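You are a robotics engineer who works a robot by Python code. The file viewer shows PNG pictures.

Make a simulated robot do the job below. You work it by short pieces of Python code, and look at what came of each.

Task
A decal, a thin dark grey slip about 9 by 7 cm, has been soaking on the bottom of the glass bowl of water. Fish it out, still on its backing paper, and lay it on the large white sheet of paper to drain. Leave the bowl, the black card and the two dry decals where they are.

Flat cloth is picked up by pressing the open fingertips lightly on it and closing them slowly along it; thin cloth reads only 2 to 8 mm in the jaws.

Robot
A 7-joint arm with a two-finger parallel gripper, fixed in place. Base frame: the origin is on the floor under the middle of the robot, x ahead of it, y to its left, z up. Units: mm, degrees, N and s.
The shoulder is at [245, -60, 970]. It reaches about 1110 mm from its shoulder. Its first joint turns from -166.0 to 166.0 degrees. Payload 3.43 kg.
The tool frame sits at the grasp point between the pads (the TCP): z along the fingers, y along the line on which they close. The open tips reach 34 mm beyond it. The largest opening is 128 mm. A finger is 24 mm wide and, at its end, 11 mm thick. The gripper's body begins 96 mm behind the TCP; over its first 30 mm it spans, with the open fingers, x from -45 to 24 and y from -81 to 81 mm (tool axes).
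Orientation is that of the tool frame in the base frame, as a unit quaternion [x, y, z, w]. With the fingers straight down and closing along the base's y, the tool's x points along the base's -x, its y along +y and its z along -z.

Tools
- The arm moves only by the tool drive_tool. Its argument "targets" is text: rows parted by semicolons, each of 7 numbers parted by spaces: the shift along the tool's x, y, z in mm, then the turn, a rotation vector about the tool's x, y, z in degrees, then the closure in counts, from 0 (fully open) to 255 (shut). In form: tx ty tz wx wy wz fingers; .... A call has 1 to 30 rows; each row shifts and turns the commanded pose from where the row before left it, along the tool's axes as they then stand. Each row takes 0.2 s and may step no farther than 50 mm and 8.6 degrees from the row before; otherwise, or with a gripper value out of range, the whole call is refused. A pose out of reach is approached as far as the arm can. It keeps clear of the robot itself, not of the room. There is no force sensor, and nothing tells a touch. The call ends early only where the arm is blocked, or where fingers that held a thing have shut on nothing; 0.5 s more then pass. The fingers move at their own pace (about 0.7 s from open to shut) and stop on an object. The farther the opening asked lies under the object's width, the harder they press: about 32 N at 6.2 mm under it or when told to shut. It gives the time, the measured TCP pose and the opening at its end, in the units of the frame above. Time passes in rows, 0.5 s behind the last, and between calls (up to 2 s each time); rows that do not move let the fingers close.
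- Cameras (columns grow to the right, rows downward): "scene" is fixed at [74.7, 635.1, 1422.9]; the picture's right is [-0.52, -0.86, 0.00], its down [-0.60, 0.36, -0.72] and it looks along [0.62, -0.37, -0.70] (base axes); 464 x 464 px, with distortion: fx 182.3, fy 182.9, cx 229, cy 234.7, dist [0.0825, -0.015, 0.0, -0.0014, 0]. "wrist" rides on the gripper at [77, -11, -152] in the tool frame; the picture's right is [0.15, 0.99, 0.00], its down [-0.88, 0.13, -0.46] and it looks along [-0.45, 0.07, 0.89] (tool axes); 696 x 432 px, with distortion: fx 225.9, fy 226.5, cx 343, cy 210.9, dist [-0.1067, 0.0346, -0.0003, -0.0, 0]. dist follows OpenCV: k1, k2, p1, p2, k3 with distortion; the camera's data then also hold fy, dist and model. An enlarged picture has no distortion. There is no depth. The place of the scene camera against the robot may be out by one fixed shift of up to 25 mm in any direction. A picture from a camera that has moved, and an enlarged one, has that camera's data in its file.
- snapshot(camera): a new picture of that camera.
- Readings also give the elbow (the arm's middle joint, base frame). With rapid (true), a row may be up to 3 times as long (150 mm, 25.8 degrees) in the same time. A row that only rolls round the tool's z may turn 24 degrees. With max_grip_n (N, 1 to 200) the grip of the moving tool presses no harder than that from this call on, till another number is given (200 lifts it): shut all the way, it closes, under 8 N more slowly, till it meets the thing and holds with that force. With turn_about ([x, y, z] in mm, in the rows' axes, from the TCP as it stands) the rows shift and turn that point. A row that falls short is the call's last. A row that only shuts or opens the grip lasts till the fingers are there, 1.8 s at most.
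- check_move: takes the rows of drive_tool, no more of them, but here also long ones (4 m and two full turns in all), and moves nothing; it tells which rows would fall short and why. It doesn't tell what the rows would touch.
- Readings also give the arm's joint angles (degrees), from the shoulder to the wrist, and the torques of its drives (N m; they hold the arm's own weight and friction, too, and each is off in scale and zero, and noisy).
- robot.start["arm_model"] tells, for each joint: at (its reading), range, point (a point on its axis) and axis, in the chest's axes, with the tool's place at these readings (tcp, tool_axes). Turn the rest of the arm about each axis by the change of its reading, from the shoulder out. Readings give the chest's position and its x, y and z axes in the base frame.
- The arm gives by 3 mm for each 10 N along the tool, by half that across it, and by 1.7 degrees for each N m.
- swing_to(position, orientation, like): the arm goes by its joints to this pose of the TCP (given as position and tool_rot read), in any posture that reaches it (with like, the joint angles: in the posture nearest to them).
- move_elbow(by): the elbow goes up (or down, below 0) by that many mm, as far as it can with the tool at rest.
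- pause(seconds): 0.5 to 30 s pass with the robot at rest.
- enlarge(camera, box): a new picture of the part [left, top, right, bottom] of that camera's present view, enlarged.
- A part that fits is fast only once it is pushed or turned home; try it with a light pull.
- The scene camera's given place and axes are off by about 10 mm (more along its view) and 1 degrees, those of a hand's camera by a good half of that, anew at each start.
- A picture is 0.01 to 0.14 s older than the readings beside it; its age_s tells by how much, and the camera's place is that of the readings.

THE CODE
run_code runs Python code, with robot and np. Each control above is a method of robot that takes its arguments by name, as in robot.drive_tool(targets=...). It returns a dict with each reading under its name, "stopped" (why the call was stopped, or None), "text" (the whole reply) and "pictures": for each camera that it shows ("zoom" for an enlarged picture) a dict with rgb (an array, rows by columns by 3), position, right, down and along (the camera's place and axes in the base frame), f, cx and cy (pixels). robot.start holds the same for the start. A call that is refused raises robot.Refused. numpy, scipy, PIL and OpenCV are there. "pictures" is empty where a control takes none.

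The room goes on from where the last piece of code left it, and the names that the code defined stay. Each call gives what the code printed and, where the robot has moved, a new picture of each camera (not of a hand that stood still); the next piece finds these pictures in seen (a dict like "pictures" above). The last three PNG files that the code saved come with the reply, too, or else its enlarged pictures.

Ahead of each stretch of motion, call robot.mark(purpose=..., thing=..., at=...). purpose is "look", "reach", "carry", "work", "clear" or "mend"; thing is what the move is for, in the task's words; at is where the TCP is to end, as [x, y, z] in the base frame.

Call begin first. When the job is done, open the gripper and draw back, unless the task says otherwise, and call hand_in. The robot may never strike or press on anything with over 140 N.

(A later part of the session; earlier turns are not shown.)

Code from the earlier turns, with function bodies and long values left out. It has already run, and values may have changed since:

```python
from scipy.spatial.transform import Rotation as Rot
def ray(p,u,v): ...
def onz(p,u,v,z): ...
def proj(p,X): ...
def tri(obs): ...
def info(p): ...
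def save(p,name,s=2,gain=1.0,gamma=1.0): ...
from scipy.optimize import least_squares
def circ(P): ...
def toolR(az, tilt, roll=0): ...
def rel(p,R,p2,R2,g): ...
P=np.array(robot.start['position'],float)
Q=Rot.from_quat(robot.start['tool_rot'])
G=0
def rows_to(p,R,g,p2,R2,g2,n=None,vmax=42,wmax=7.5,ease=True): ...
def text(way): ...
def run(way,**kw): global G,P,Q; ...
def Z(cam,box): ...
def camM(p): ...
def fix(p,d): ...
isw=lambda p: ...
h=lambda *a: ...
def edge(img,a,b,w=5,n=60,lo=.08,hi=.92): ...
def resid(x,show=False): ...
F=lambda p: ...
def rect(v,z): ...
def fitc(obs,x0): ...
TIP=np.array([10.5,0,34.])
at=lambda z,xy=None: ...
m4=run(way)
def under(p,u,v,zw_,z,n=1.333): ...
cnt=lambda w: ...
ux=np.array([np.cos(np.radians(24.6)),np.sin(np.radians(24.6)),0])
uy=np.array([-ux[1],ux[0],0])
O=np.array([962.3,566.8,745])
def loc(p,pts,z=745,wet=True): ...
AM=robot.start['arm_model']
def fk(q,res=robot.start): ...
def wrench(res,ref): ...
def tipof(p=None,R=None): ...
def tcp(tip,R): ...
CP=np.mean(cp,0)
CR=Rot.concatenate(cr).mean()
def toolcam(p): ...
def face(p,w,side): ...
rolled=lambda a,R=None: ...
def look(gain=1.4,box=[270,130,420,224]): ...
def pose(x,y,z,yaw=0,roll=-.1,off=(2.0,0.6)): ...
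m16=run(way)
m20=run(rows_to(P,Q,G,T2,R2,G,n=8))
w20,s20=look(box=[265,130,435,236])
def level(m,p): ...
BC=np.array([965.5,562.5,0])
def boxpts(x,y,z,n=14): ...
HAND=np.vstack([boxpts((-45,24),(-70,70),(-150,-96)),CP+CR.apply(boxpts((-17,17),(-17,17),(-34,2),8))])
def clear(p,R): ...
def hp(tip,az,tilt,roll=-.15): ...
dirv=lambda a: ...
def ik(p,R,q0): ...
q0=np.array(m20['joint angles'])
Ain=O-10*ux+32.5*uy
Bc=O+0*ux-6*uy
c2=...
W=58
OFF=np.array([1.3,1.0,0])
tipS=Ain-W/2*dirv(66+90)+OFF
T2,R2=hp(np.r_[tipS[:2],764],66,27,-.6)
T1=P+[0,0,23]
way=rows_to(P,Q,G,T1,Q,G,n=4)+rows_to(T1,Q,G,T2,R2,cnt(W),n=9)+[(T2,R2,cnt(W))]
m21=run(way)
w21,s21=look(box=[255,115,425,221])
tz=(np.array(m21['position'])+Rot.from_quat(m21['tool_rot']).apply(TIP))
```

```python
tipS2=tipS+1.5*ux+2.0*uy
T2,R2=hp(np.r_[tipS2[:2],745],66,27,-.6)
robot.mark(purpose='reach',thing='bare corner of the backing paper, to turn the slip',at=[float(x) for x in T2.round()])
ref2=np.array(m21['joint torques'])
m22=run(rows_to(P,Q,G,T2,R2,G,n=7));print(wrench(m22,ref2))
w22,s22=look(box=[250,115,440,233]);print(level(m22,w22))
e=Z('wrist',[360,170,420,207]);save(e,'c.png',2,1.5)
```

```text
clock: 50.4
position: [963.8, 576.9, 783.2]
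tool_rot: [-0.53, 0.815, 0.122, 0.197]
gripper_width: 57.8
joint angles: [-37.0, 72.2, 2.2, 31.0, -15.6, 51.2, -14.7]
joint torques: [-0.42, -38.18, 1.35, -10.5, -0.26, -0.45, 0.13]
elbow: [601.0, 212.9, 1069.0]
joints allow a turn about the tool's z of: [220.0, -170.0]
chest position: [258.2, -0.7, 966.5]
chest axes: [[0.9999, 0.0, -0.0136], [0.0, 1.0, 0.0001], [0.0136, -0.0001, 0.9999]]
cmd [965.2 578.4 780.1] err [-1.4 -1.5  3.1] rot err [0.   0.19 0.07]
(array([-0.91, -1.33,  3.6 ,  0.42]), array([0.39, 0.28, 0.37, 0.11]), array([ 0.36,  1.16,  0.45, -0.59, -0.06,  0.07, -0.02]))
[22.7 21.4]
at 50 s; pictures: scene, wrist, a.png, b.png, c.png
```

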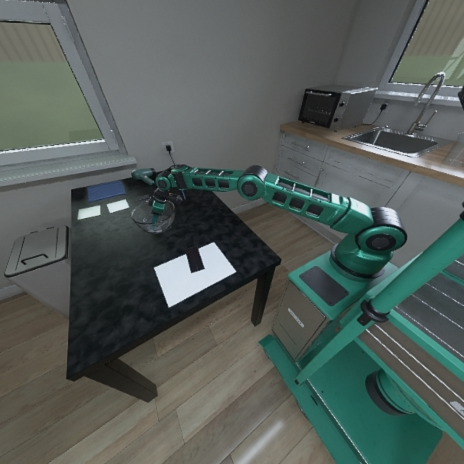

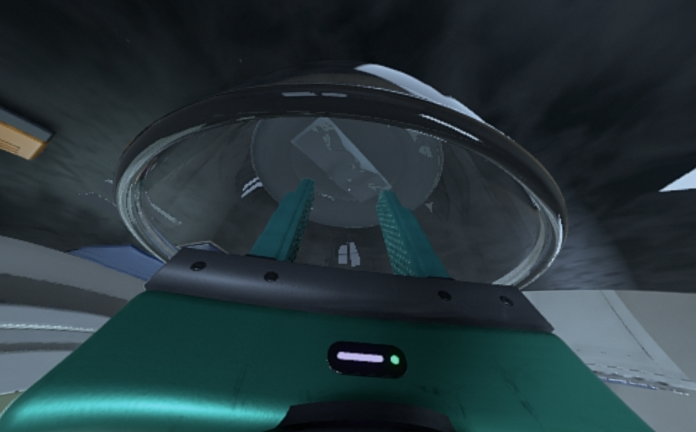

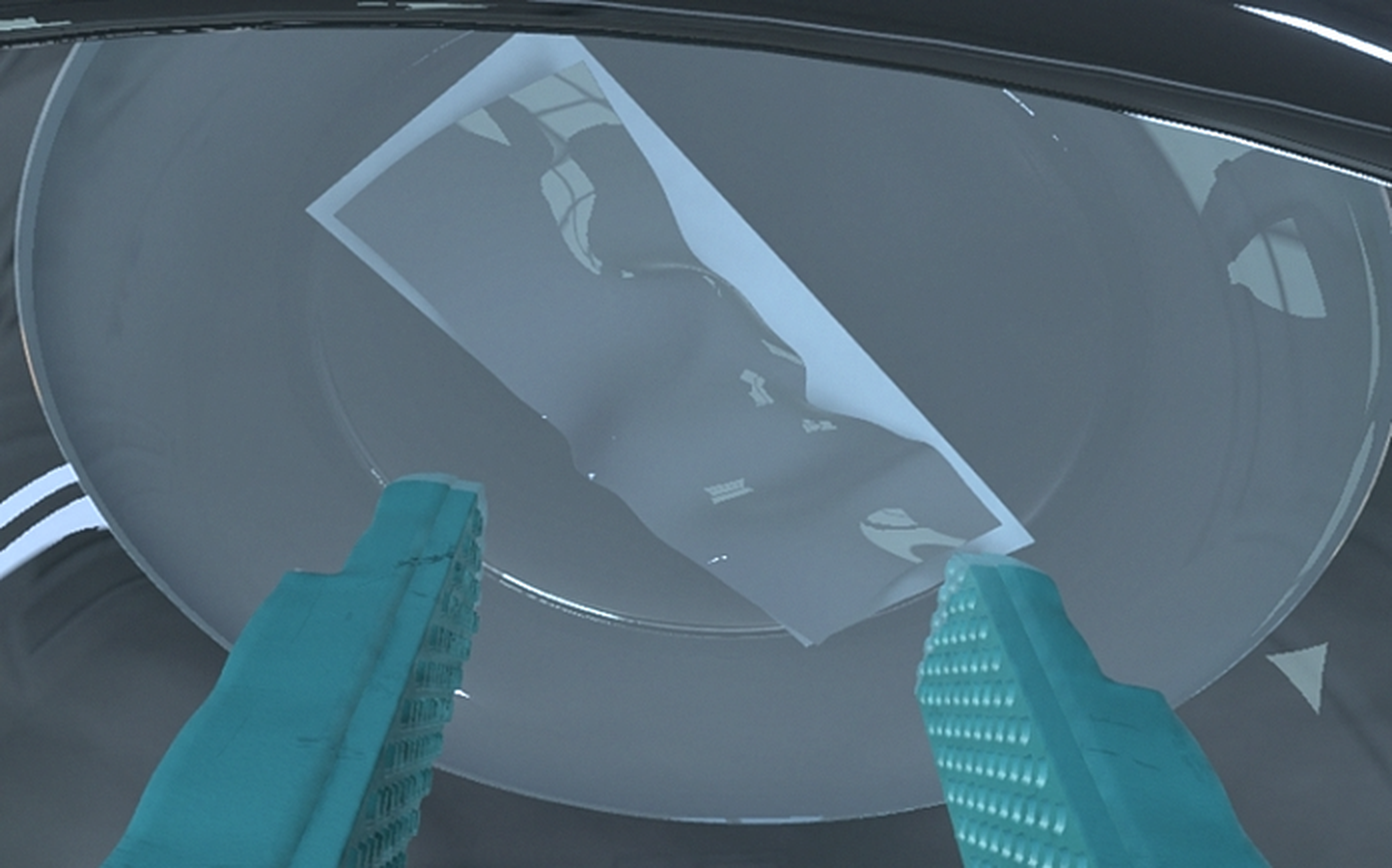

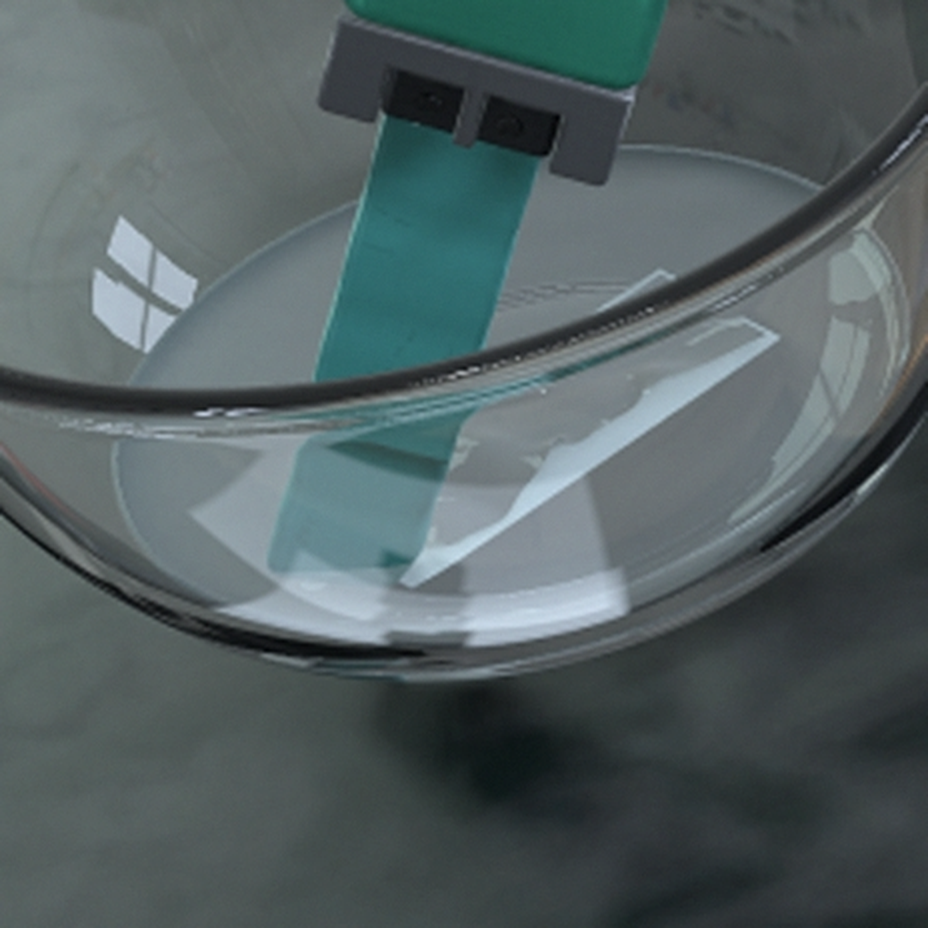

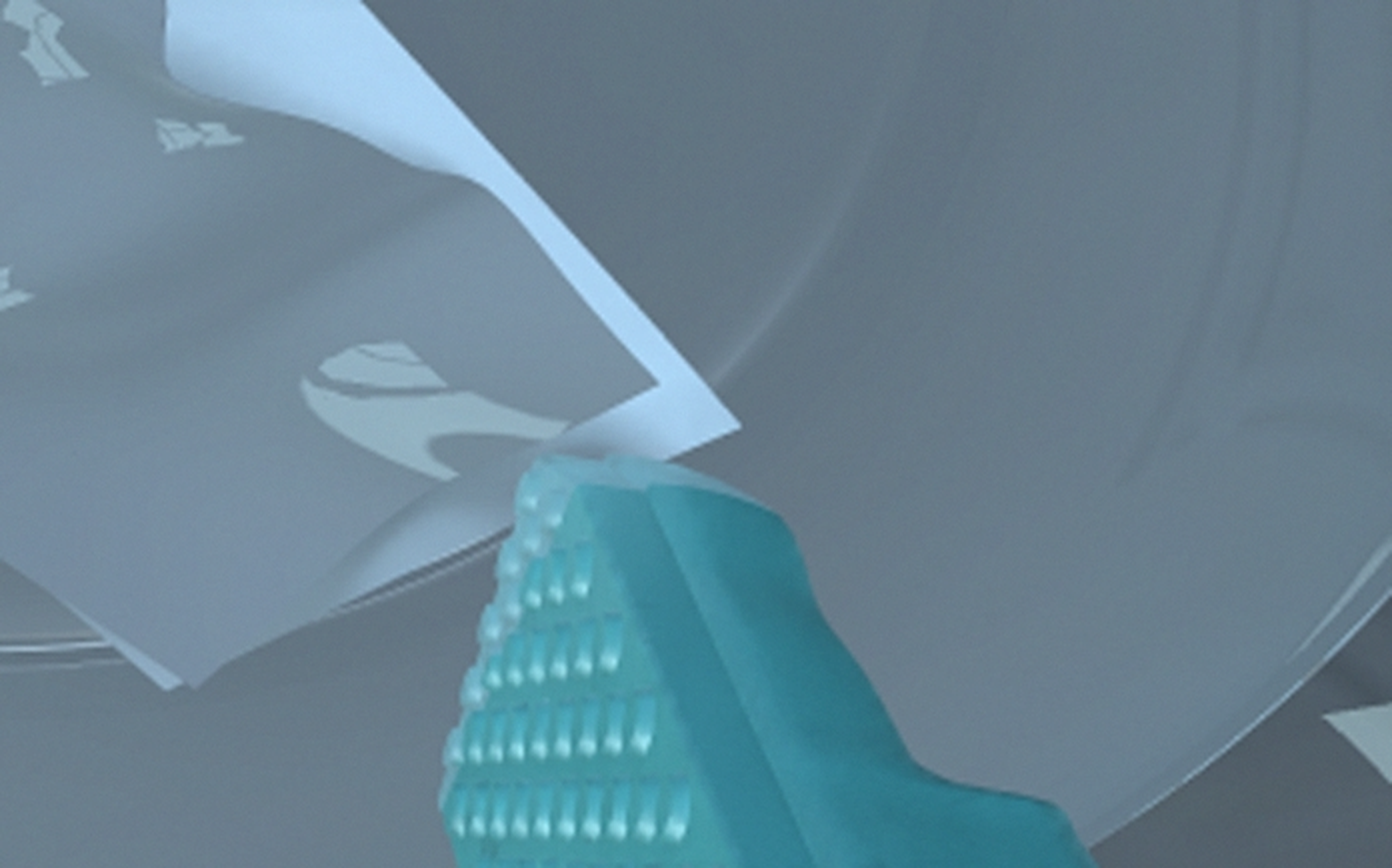

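```python
tipS2[2]=745
Cc=O+OFF+1.0*ux-5.0*uy;Cc[2]=745
def swing(a,shift=0):
    c=Cc-shift*dirv(114.3+a)
    t=c+Rot.from_euler('z',a,degrees=True).apply(tipS2-Cc)
    return (*hp(t,66+a,27,-.6),G)
way=[swing(a,-a*.1) for a in (-1.5,-4.5,-8,-12,-15.5,-18.5,-20)]
robot.mark(purpose='work',thing='decal with its backing paper: turn it in the bowl',at=[float(x) for x in way[-1][0].round()])
m23=run(way)
w23,s23=look(box=[250,115,440,233]);print(level(m23,w23))
```

```text
clock: 52.3
position: [968.8, 574.5, 782.2]
tool_rot: [-0.382, 0.895, 0.088, 0.213]
gripper_width: 57.8
joint angles: [-41.2, 68.9, -0.3, 37.8, -2.4, 46.0, -3.0]
joint torques: [0.13, -38.09, -0.8, -9.37, 0.17, -0.4, 0.16]
elbow: [576.6, 228.5, 1093.6]
joints allow a turn about the tool's z of: [210.0, -200.0]
chest position: [258.2, -0.7, 966.5]
chest axes: [[0.9999, 0.0, -0.0136], [0.0, 1.0, 0.0001], [0.0136, -0.0001, 0.9999]]
cmd [970.5 576.  780.1] err [-1.7 -1.5  2.1] rot err [-0.34  0.35 -0.  ]
[22.6 21.3]
at 52 s; pictures: scene, wrist, a.png, b.png
```

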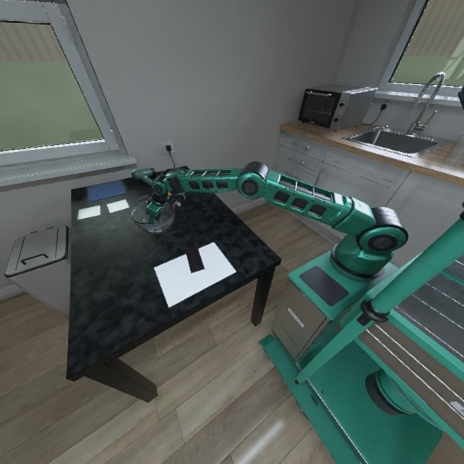

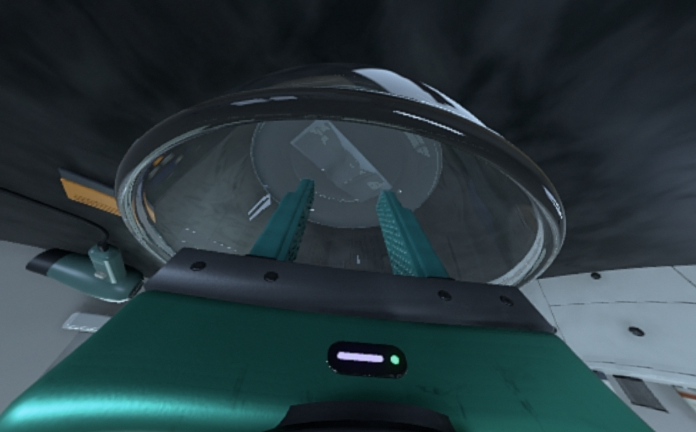

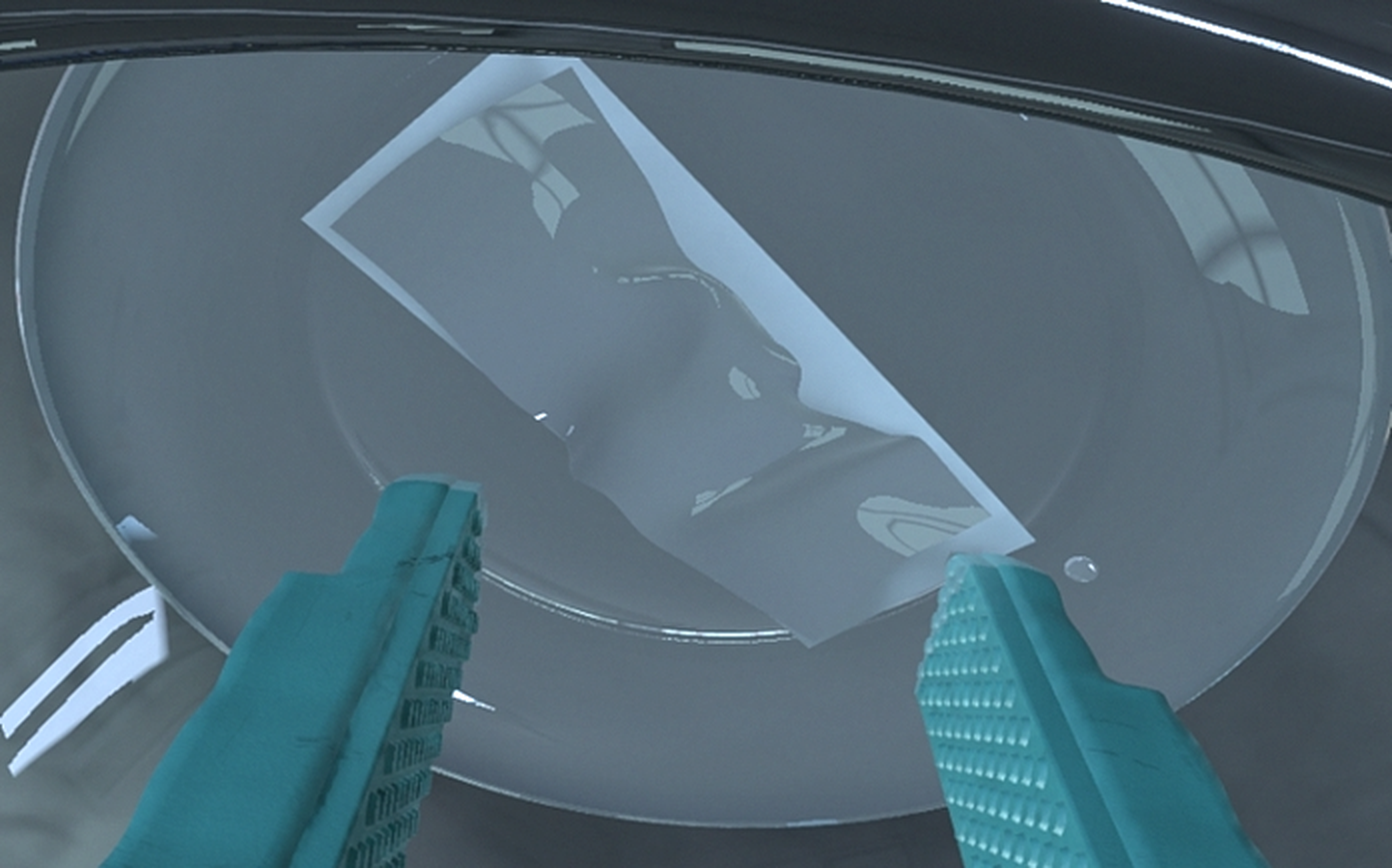

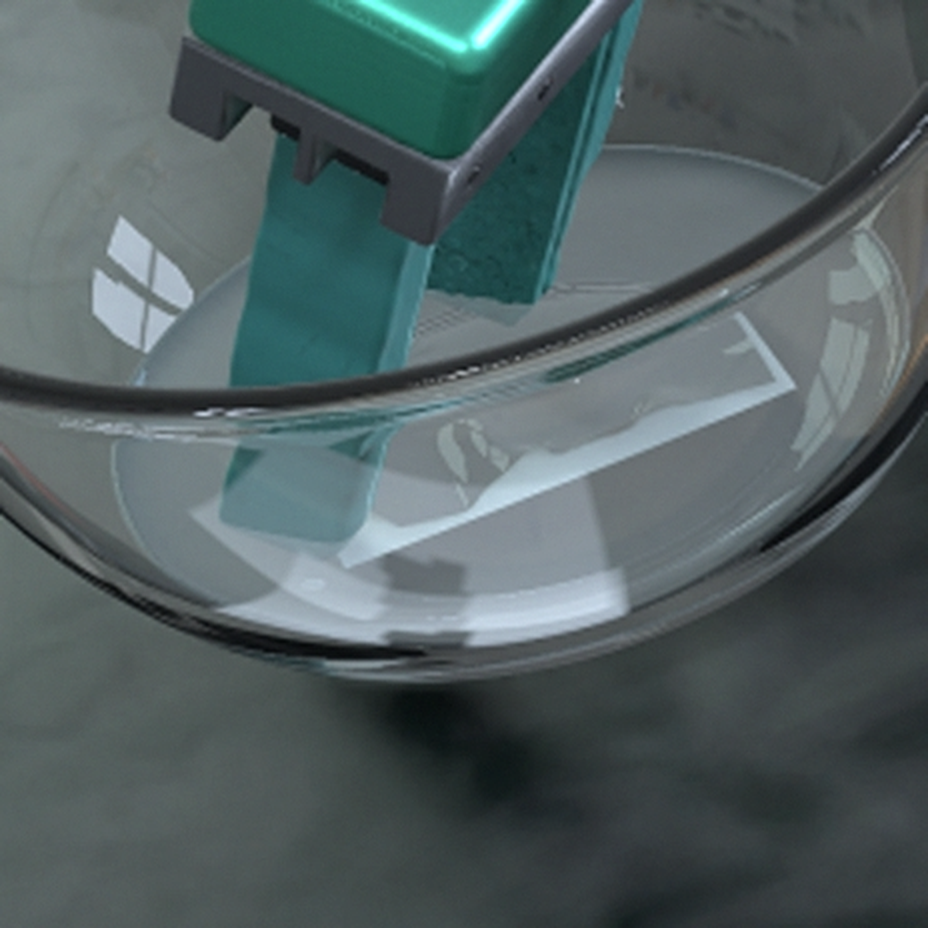

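```python
prog=[(-22,2.2),(-25.5,2.5),(-30,3),(-35,3.5),(-40,4),(-45,5),(-49.5,6.5),(-53,8.5),(-55.5,11),(-57,14),(-57,16.5),(-57,18)]
way=[swing(a,s) for a,s in prog]
print([clear(p,R) for p,R,g in way],robot.check_move(targets=text(way))['text'])
robot.mark(purpose='work',thing='decal with its backing paper: turn it in the bowl',at=[float(x) for x in way[-1][0].round()])
m24=run(way)
w24,s24=look(box=[240,105,450,236]);print(level(m24,w24))
```

```text
[np.float64(12.6), np.float64(12.6), np.float64(12.6), np.float64(12.6), np.float64(12.5), np.float64(12.6), np.float64(12.7), np.float64(12.9), np.float64(13.2), np.float64(13.1), np.float64(11.7), np.float64(11.0)] every row is in reach
clock: 54.8
position: [967.2, 556.7, 781.9]
tool_rot: [-0.075, 0.97, 0.015, 0.233]
gripper_width: 58.0
joint angles: [-48.5, 73.3, -4.4, 29.2, 22.6, 53.6, 18.1]
joint torques: [0.81, -37.66, -1.14, -8.73, 0.33, 0.16, 0.14]
elbow: [546.0, 274.7, 1059.2]
joints allow a turn about the tool's z of: [160.0, -230.0]
chest position: [258.2, -0.7, 966.5]
chest axes: [[0.9999, 0.0, -0.0136], [0.0, 1.0, 0.0001], [0.0136, -0.0001, 0.9999]]
cmd [968.5 557.7 780.1] err [-1.3 -1.   1.8] rot err [-0.13  0.01  0.33]
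[22.5 21.4]
at 56 s; pictures: scene, wrist, a.png, b.png
```

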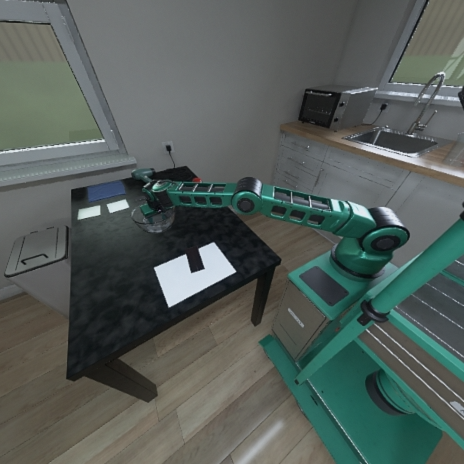

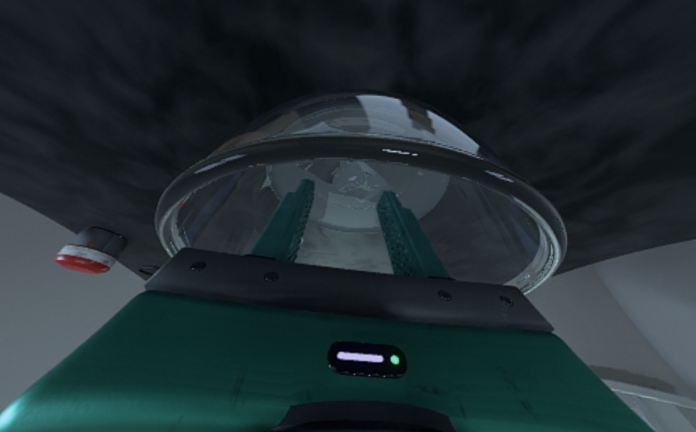

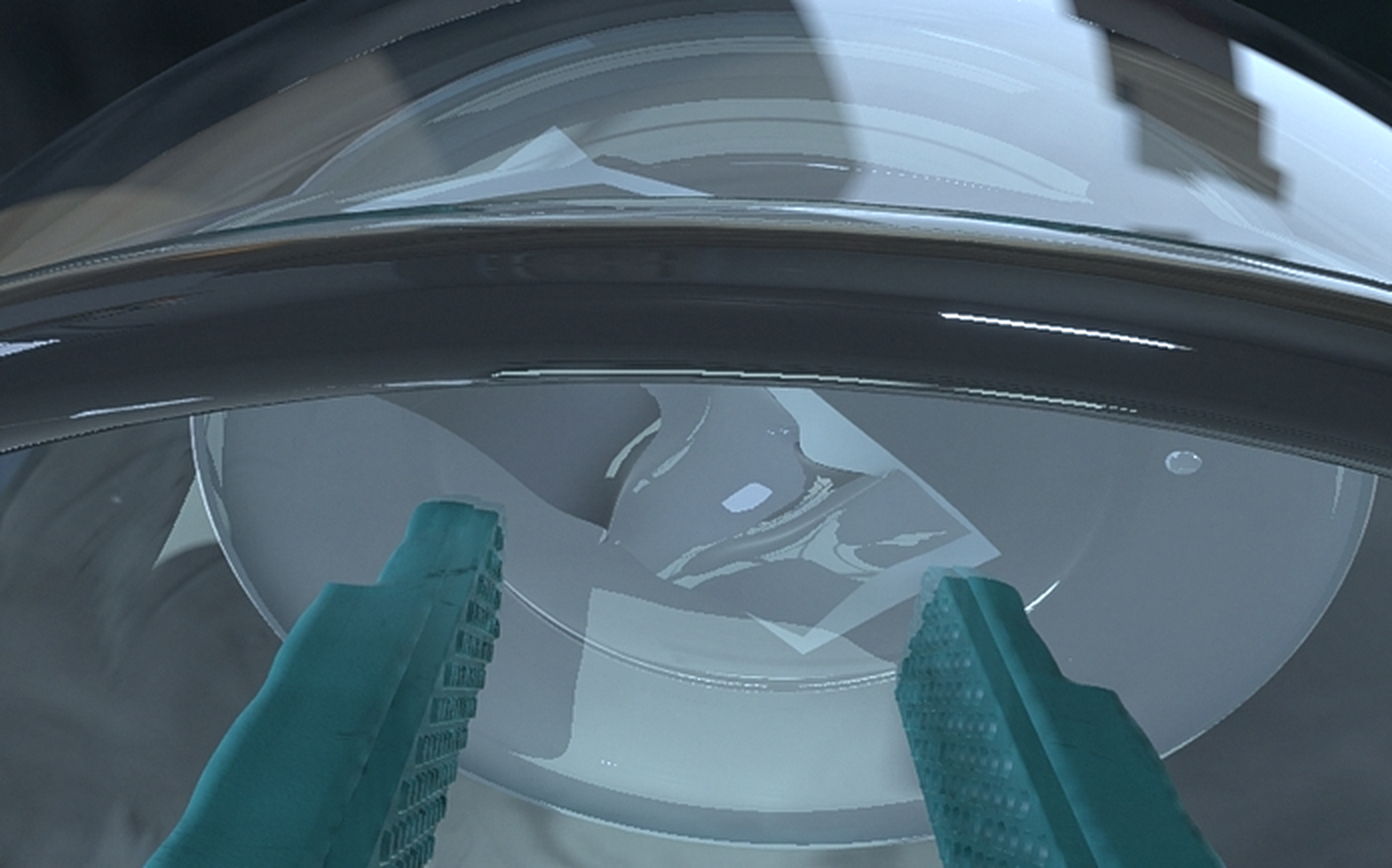

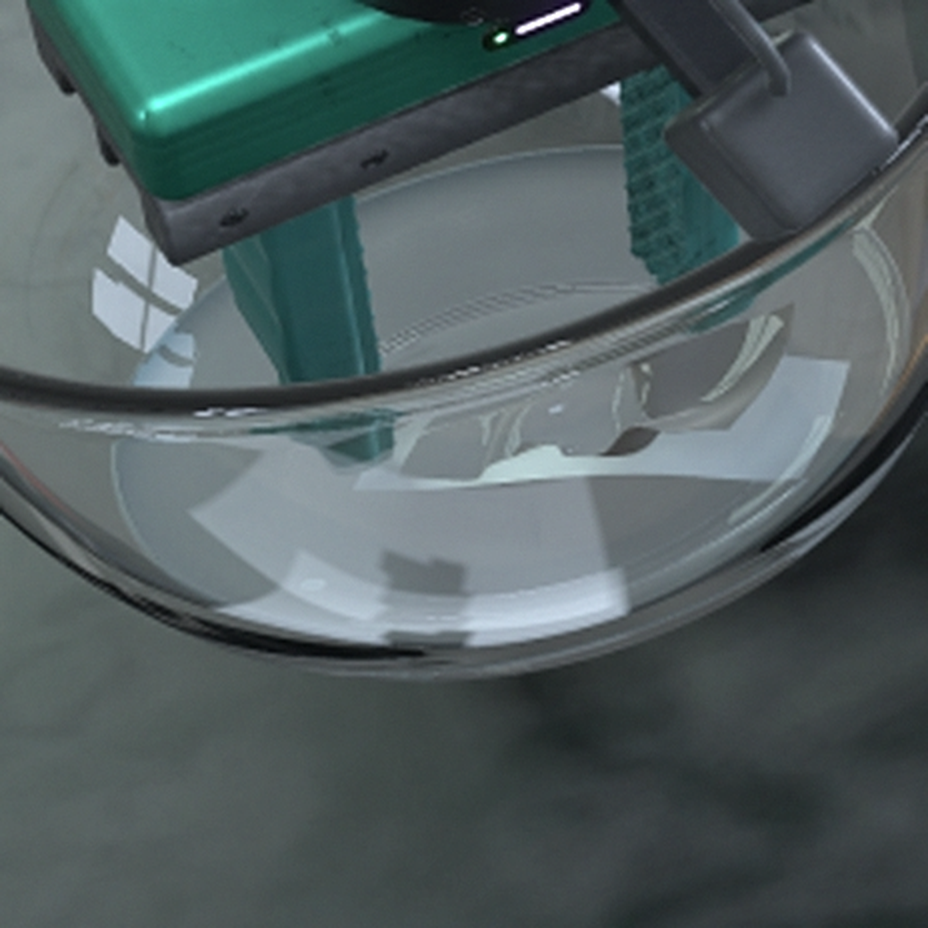

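```python
s24b=Z('scene',[148,216,172,238]);save(s24b,'a.png',2,1.6)
w24b=Z('wrist',[280,115,410,205]);save(w24b,'b.png',2,1.6)
print('scene corners',loc(s24,[(850,362),(800,483),(354,488)])-[1.1,-5.2])
print('wrist corners',loc(w24,[(556,126),(1002,554),(803,654)])-[1.1,-5.2])
```

```text
scene corners [[-37.8 -45.6]
 [-56.5 -16.1]
 [ 11.4  31.6]]
wrist corners [[-56.6 -17.9]
 [ 12.7  30.4]
 [ 32.6   1.1]]
at 56 s; pictures: a.png, b.png
```

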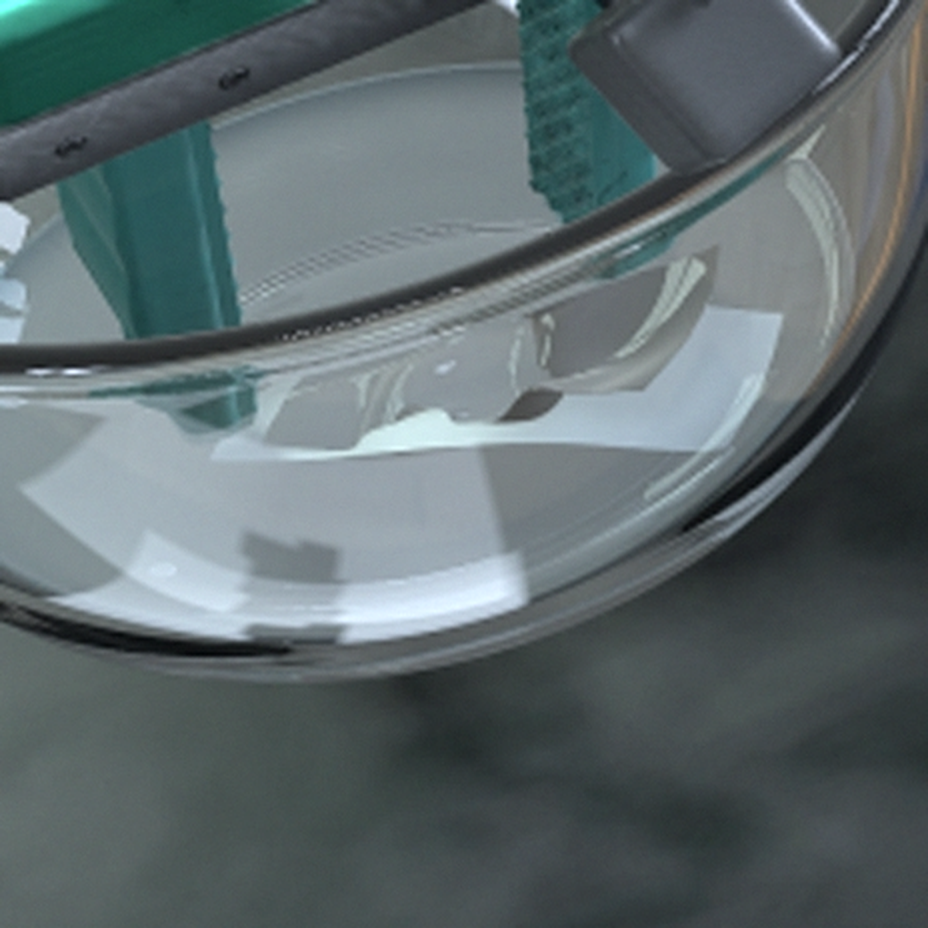

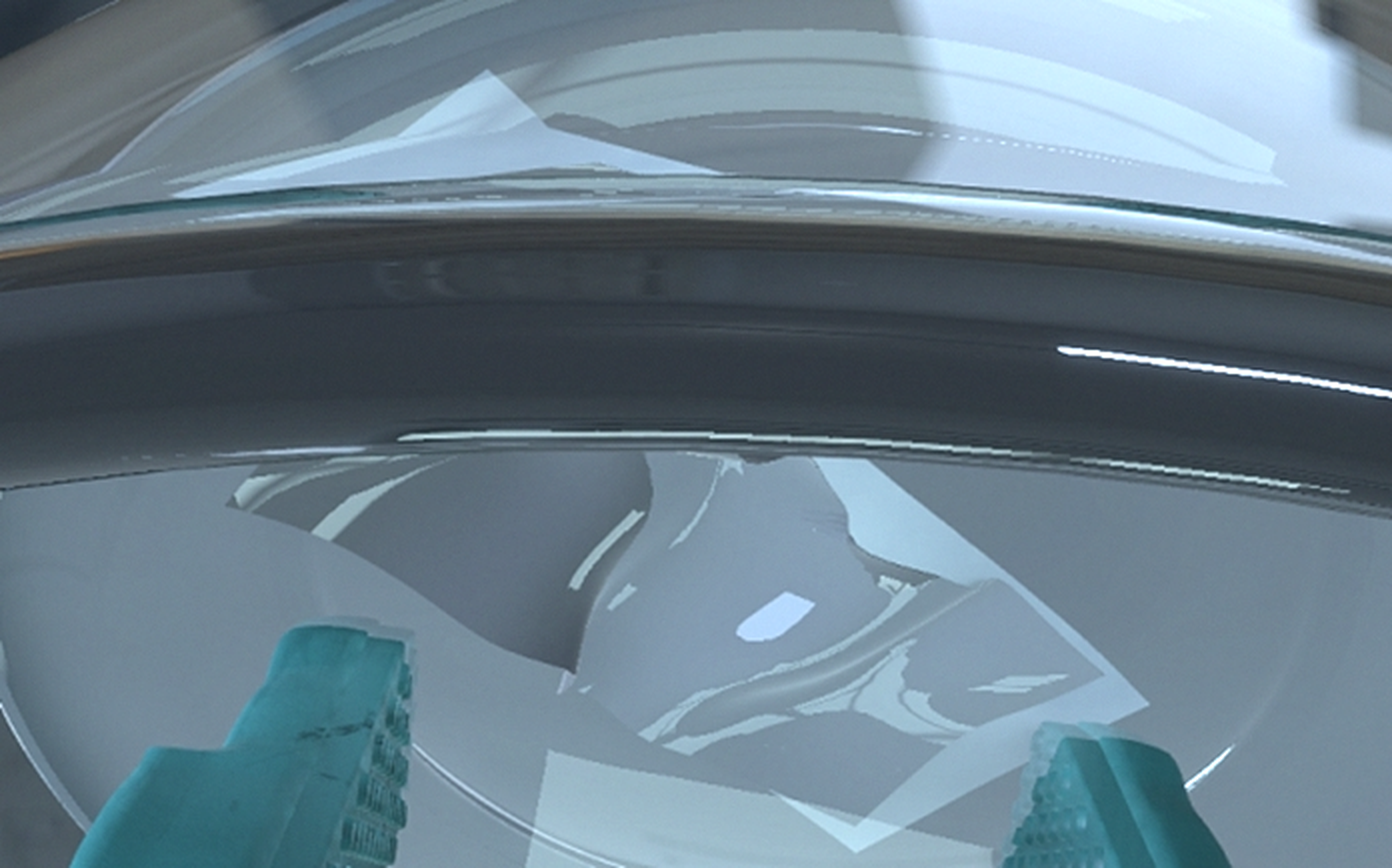

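```python
gc=BC-11.5*ux-6.5*uy+OFF
T2,R2=hp(np.r_[gc[:2],778],59.3,20,-.25)
T1=P+[0,0,30]
way=[(P+[0,0,z],Q,G) for z in (1.5,3.5,7,14,23)]+rows_to(T1,Q,G,T2,R2,cnt(50),n=10)
print([clear(p,R) for p,R,g in way],robot.check_move(targets=text(way+[(T2-[0,0,36],R2,G)]))['text'])
robot.mark(purpose='reach',thing='decal with its backing paper, across its width',at=[float(x) for x in T2.round()])
m25=run(way)
w25,s25=look(box=[240,85,440,209])
```

```text
[np.float64(12.3), np.float64(14.2), np.float64(17.5), np.float64(24.3), np.float64(33.1), np.float64(40.2), np.float64(40.7), np.float64(41.5), np.float64(42.6), np.float64(43.9), np.float64(45.4), np.float64(46.9), np.float64(48.2), np.float64(49.2), np.float64(49.6)] every row is in reach
clock: 59.0
position: [956.6, 549.0, 812.8]
tool_rot: [-0.49, 0.855, 0.083, 0.148]
gripper_width: 50.8
joint angles: [-38.0, 69.6, 2.1, 30.2, -9.1, 60.9, -12.6]
joint torques: [-0.63, -39.95, 0.41, -13.11, -0.23, -0.29, 0.22]
elbow: [592.9, 211.5, 1087.6]
joints allow a turn about the tool's z of: [210.0, -170.0]
chest position: [258.3, -0.6, 966.5]
chest axes: [[0.9999, 0.0, -0.0137], [0.0, 1.0, 0.0], [0.0137, 0.0, 0.9999]]
cmd [958.  551.4 813.5] err [-1.4 -2.4 -0.7] rot err [-0.17  0.46 -0.26]
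at 59 s; pictures: scene, wrist, a.png, b.png
```

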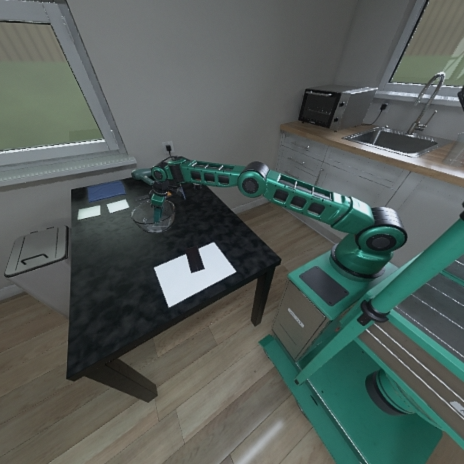

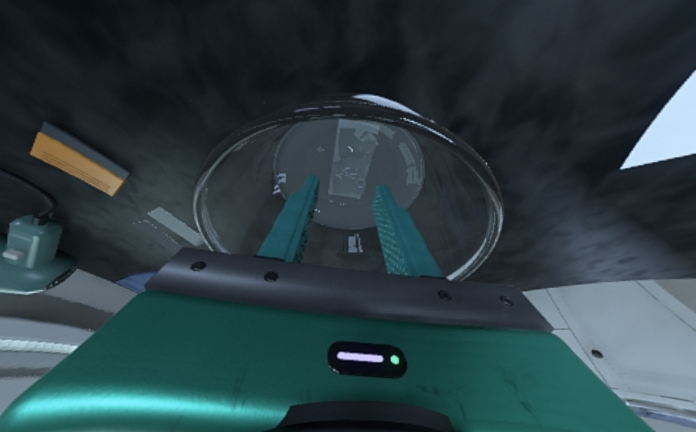

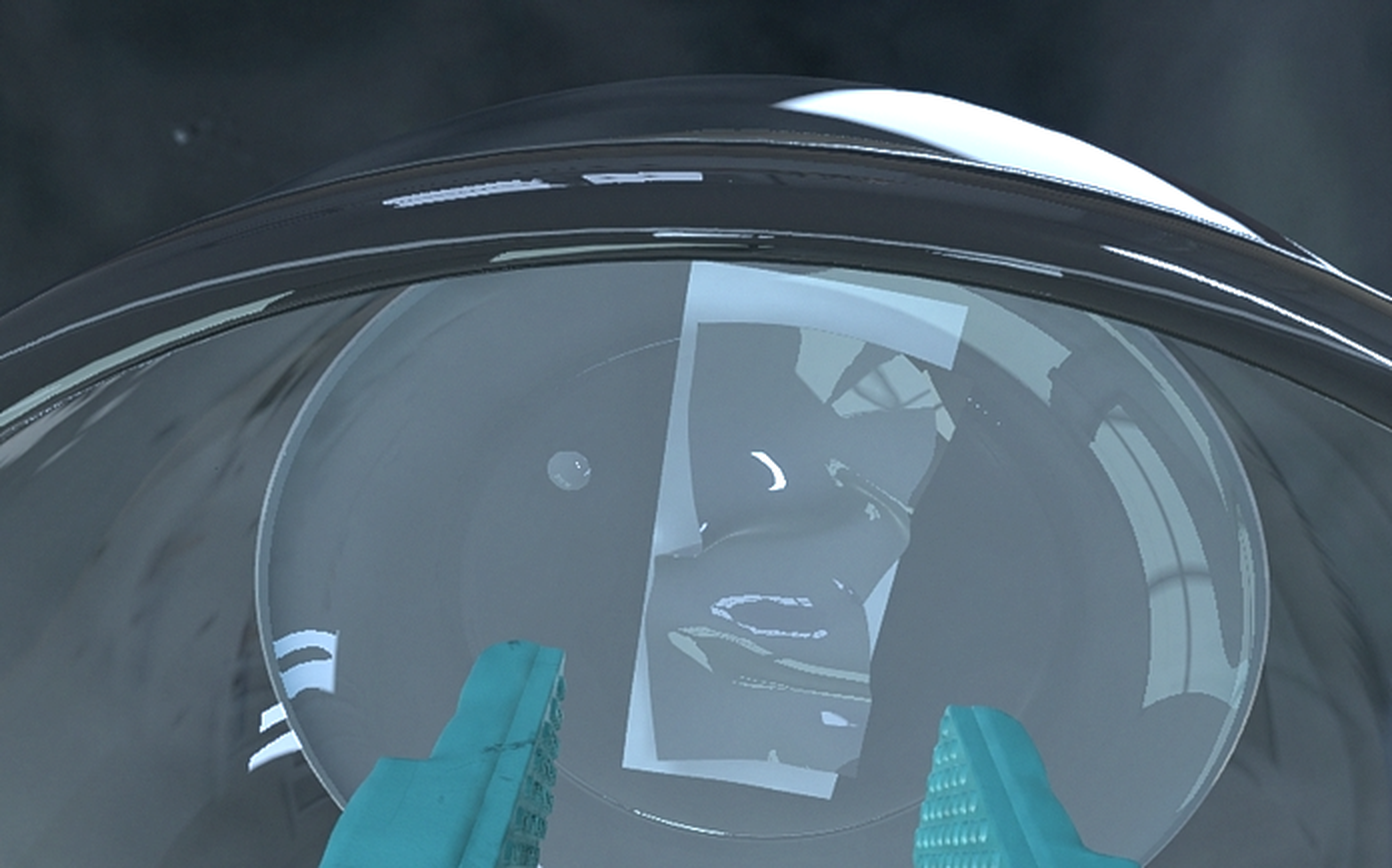

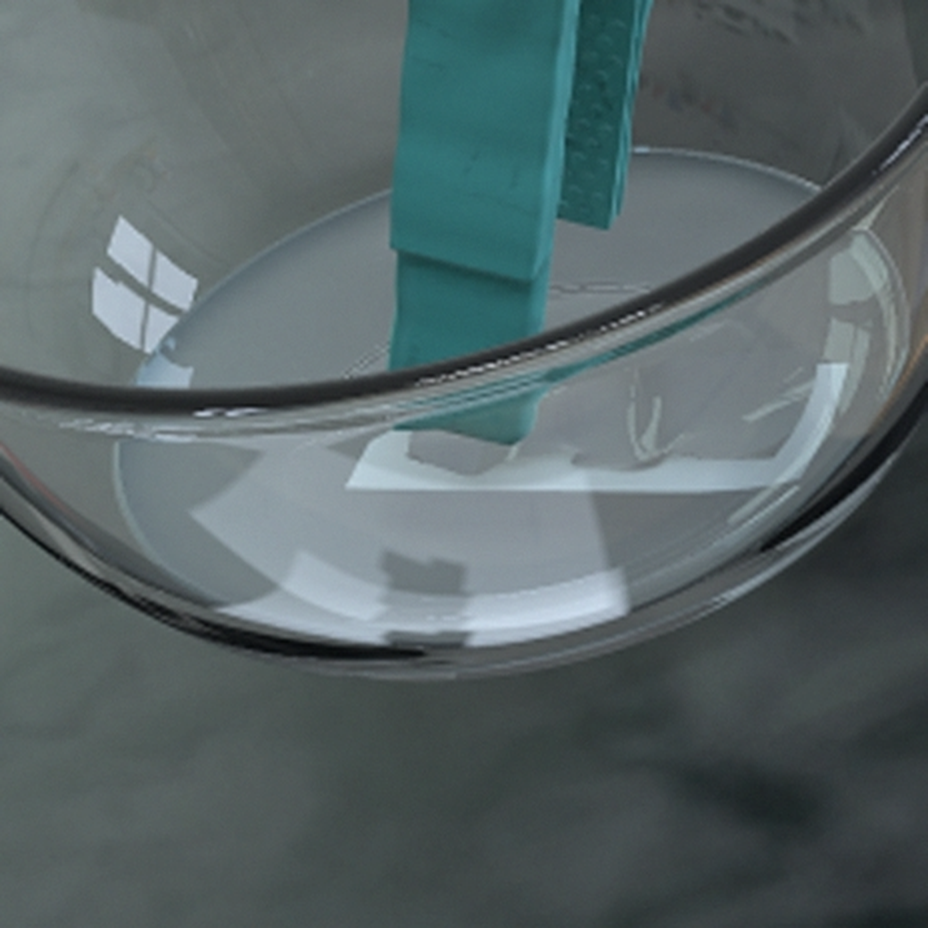

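```python
b=np.vstack([loc(w25,[(692,260),(969,307)],747.5),loc(w25,[(831,799),(622,767)])]);print(b,b.mean(0))
ax=(b[2]+b[3]-b[0]-b[1])/2;azb=24.6+np.degrees(np.arctan2(ax[1],ax[0]));print(np.linalg.norm(ax),azb)
tz=(np.array(m25['position'])+Rot.from_quat(m25['tool_rot']).apply(TIP))
t=loc(w25,[(566,650),(947,705)],tz[2],False);azt=24.6-90+np.degrees(np.arctan2(*(t[1]-t[0])[::-1]));print(t,t.mean(0),azt)
d=b.mean(0)-t.mean(0);print(d)
AZ=59.3+np.clip(azb-azt,-3,3)
gc2=tipof()+d[0]*ux+d[1]*uy-1.0*dirv(AZ)
T1,R1=hp(np.r_[gc2[:2],765],AZ,20,-.1);T2,R2=hp(np.r_[gc2[:2],742],AZ,20,-.1)
assert np.linalg.norm(d)<9
way=rows_to(P,Q,G,T1,R1,G,n=3,ease=False)+[(np.r_[T2[:2],T2[2]+z],R2,G) for z in (16,10,6,3,1,0)]
robot.mark(purpose='reach',thing='decal with its backing paper, across its width',at=[float(x) for x in T2.round()])
m26=run(way)
w26,s26=look(box=[265,120,445,232]);print(level(m26,w26))
```

```text
[[-37.9 -50.7]
 [-58.  -21.1]
 [ 15.   28.3]
 [ 34.9  -1.6]] [-11.5   -11.275]
87.9771135011828 58.64229124165876
[[  3.2 -34.2]
 [-26.4   8.6]] [-11.6 -12.8] 59.26729948407822
[0.1   1.525]
clock: 61.0
position: [956.1, 549.8, 781.9]
tool_rot: [-0.485, 0.857, 0.085, 0.15]
gripper_width: 50.8
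joint angles: [-38.1, 70.6, 1.7, 32.7, -8.8, 57.2, -12.5]
joint torques: [-1.07, -35.2, 0.62, -7.75, -0.32, 0.29, 0.11]
elbow: [594.1, 215.7, 1080.8]
joints allow a turn about the tool's z of: [220.0, -180.0]
chest position: [258.1, -0.7, 966.5]
chest axes: [[0.9999, 0.0, -0.0135], [0.0, 1.0, 0.0001], [0.0135, -0.0001, 0.9999]]
cmd [957.  551.9 777.5] err [-0.9 -2.1  4.4] rot err [-0.22  0.14 -0.28]
[21.9 21.1]
at 61 s; pictures: scene, wrist, a.png, b.png
```

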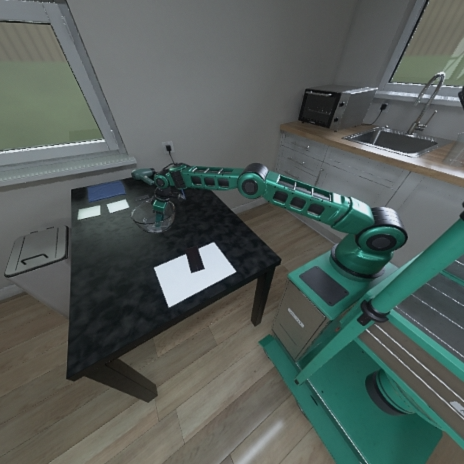

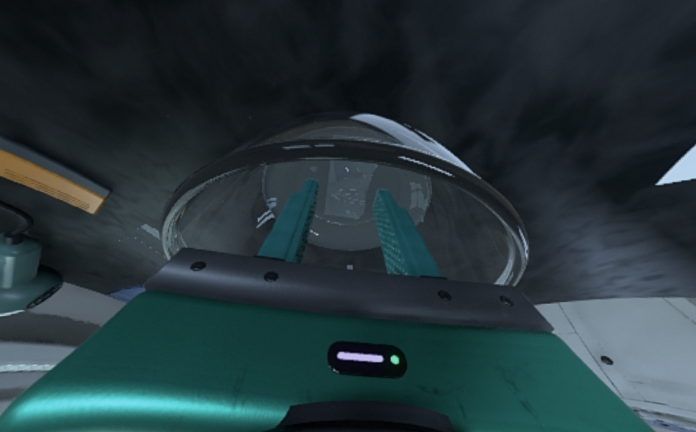

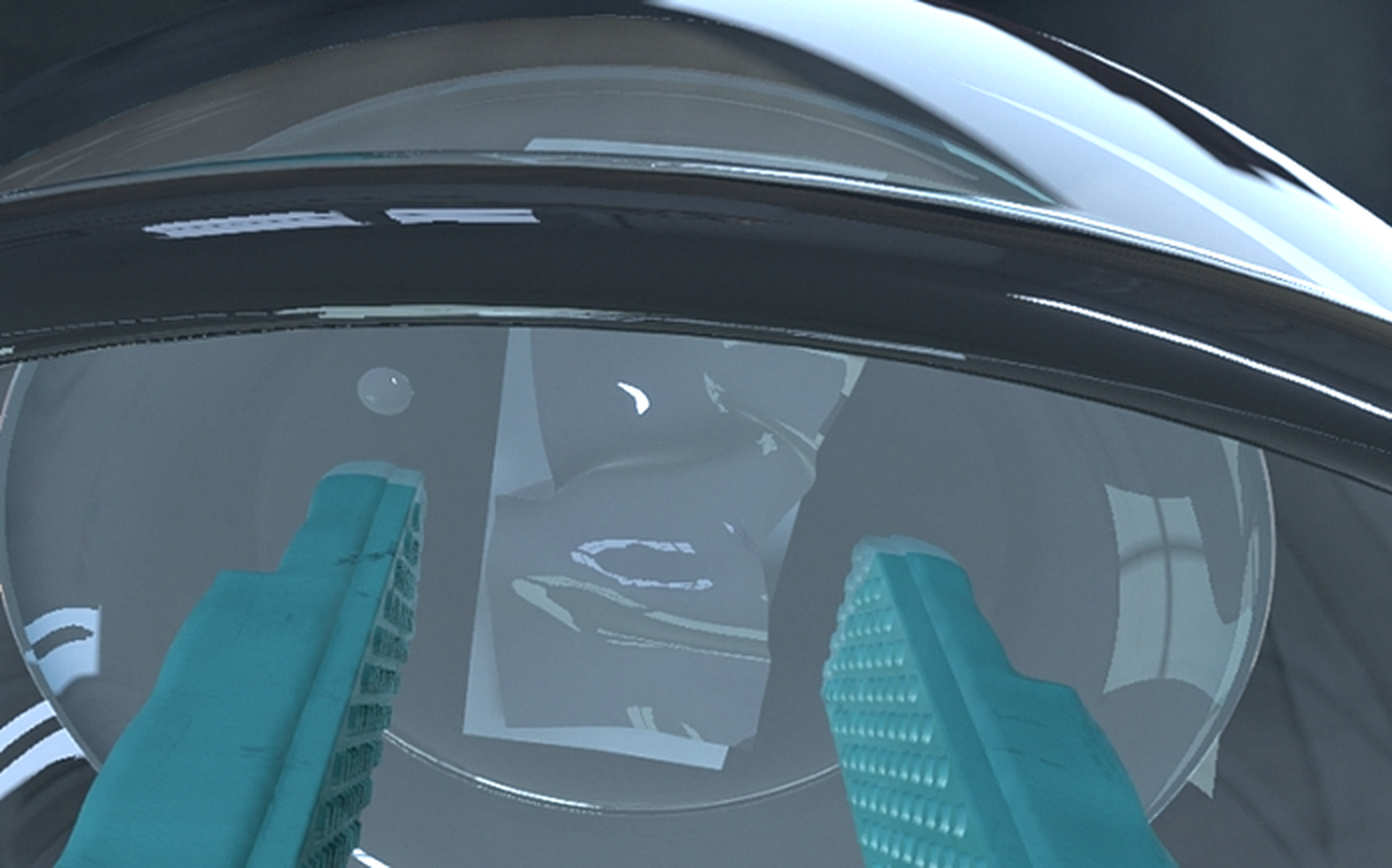

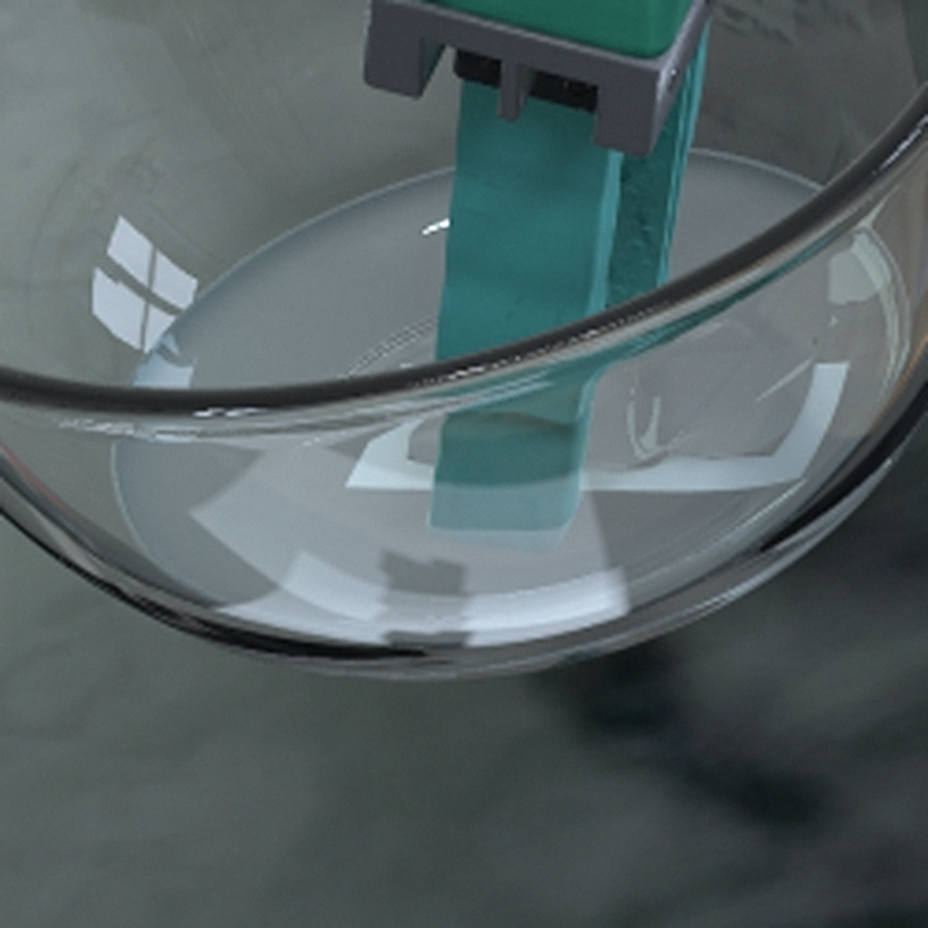

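```python
robot.mark(purpose='work',thing='decal with its backing paper: grip it by its edges',at=[float(x) for x in P.round()])
way=[(P,Q,cnt(w)) for w in (46,42,38,34,30,30,30)]
m27=run(way)
w27,s27=look(box=[265,120,445,232]);print(level(m27,w27))
e=Z('wrist',[310,160,390,210]);save(e,'c.png',2,1.5)
```

```text
clock: 63.2
position: [956.2, 549.1, 782.3]
tool_rot: [-0.484, 0.858, 0.086, 0.152]
gripper_width: 28.8
joint angles: [-38.0, 70.0, 1.6, 34.0, -8.9, 56.1, -12.3]
joint torques: [-0.6, -34.42, 0.21, -6.88, -0.19, 0.62, 0.28]
elbow: [588.6, 215.1, 1087.0]
joints allow a turn about the tool's z of: [220.0, -180.0]
chest position: [258.1, -0.7, 966.5]
chest axes: [[0.9999, 0.0, -0.0135], [0.0, 1.0, 0.0001], [0.0135, -0.0001, 0.9999]]
cmd [957.  551.9 777.5] err [-0.8 -2.8  4.8] rot err [-0.18 -0.11 -0.13]
[21.6 21.3]
at 63 s; pictures: scene, wrist, a.png, b.png, c.png
```

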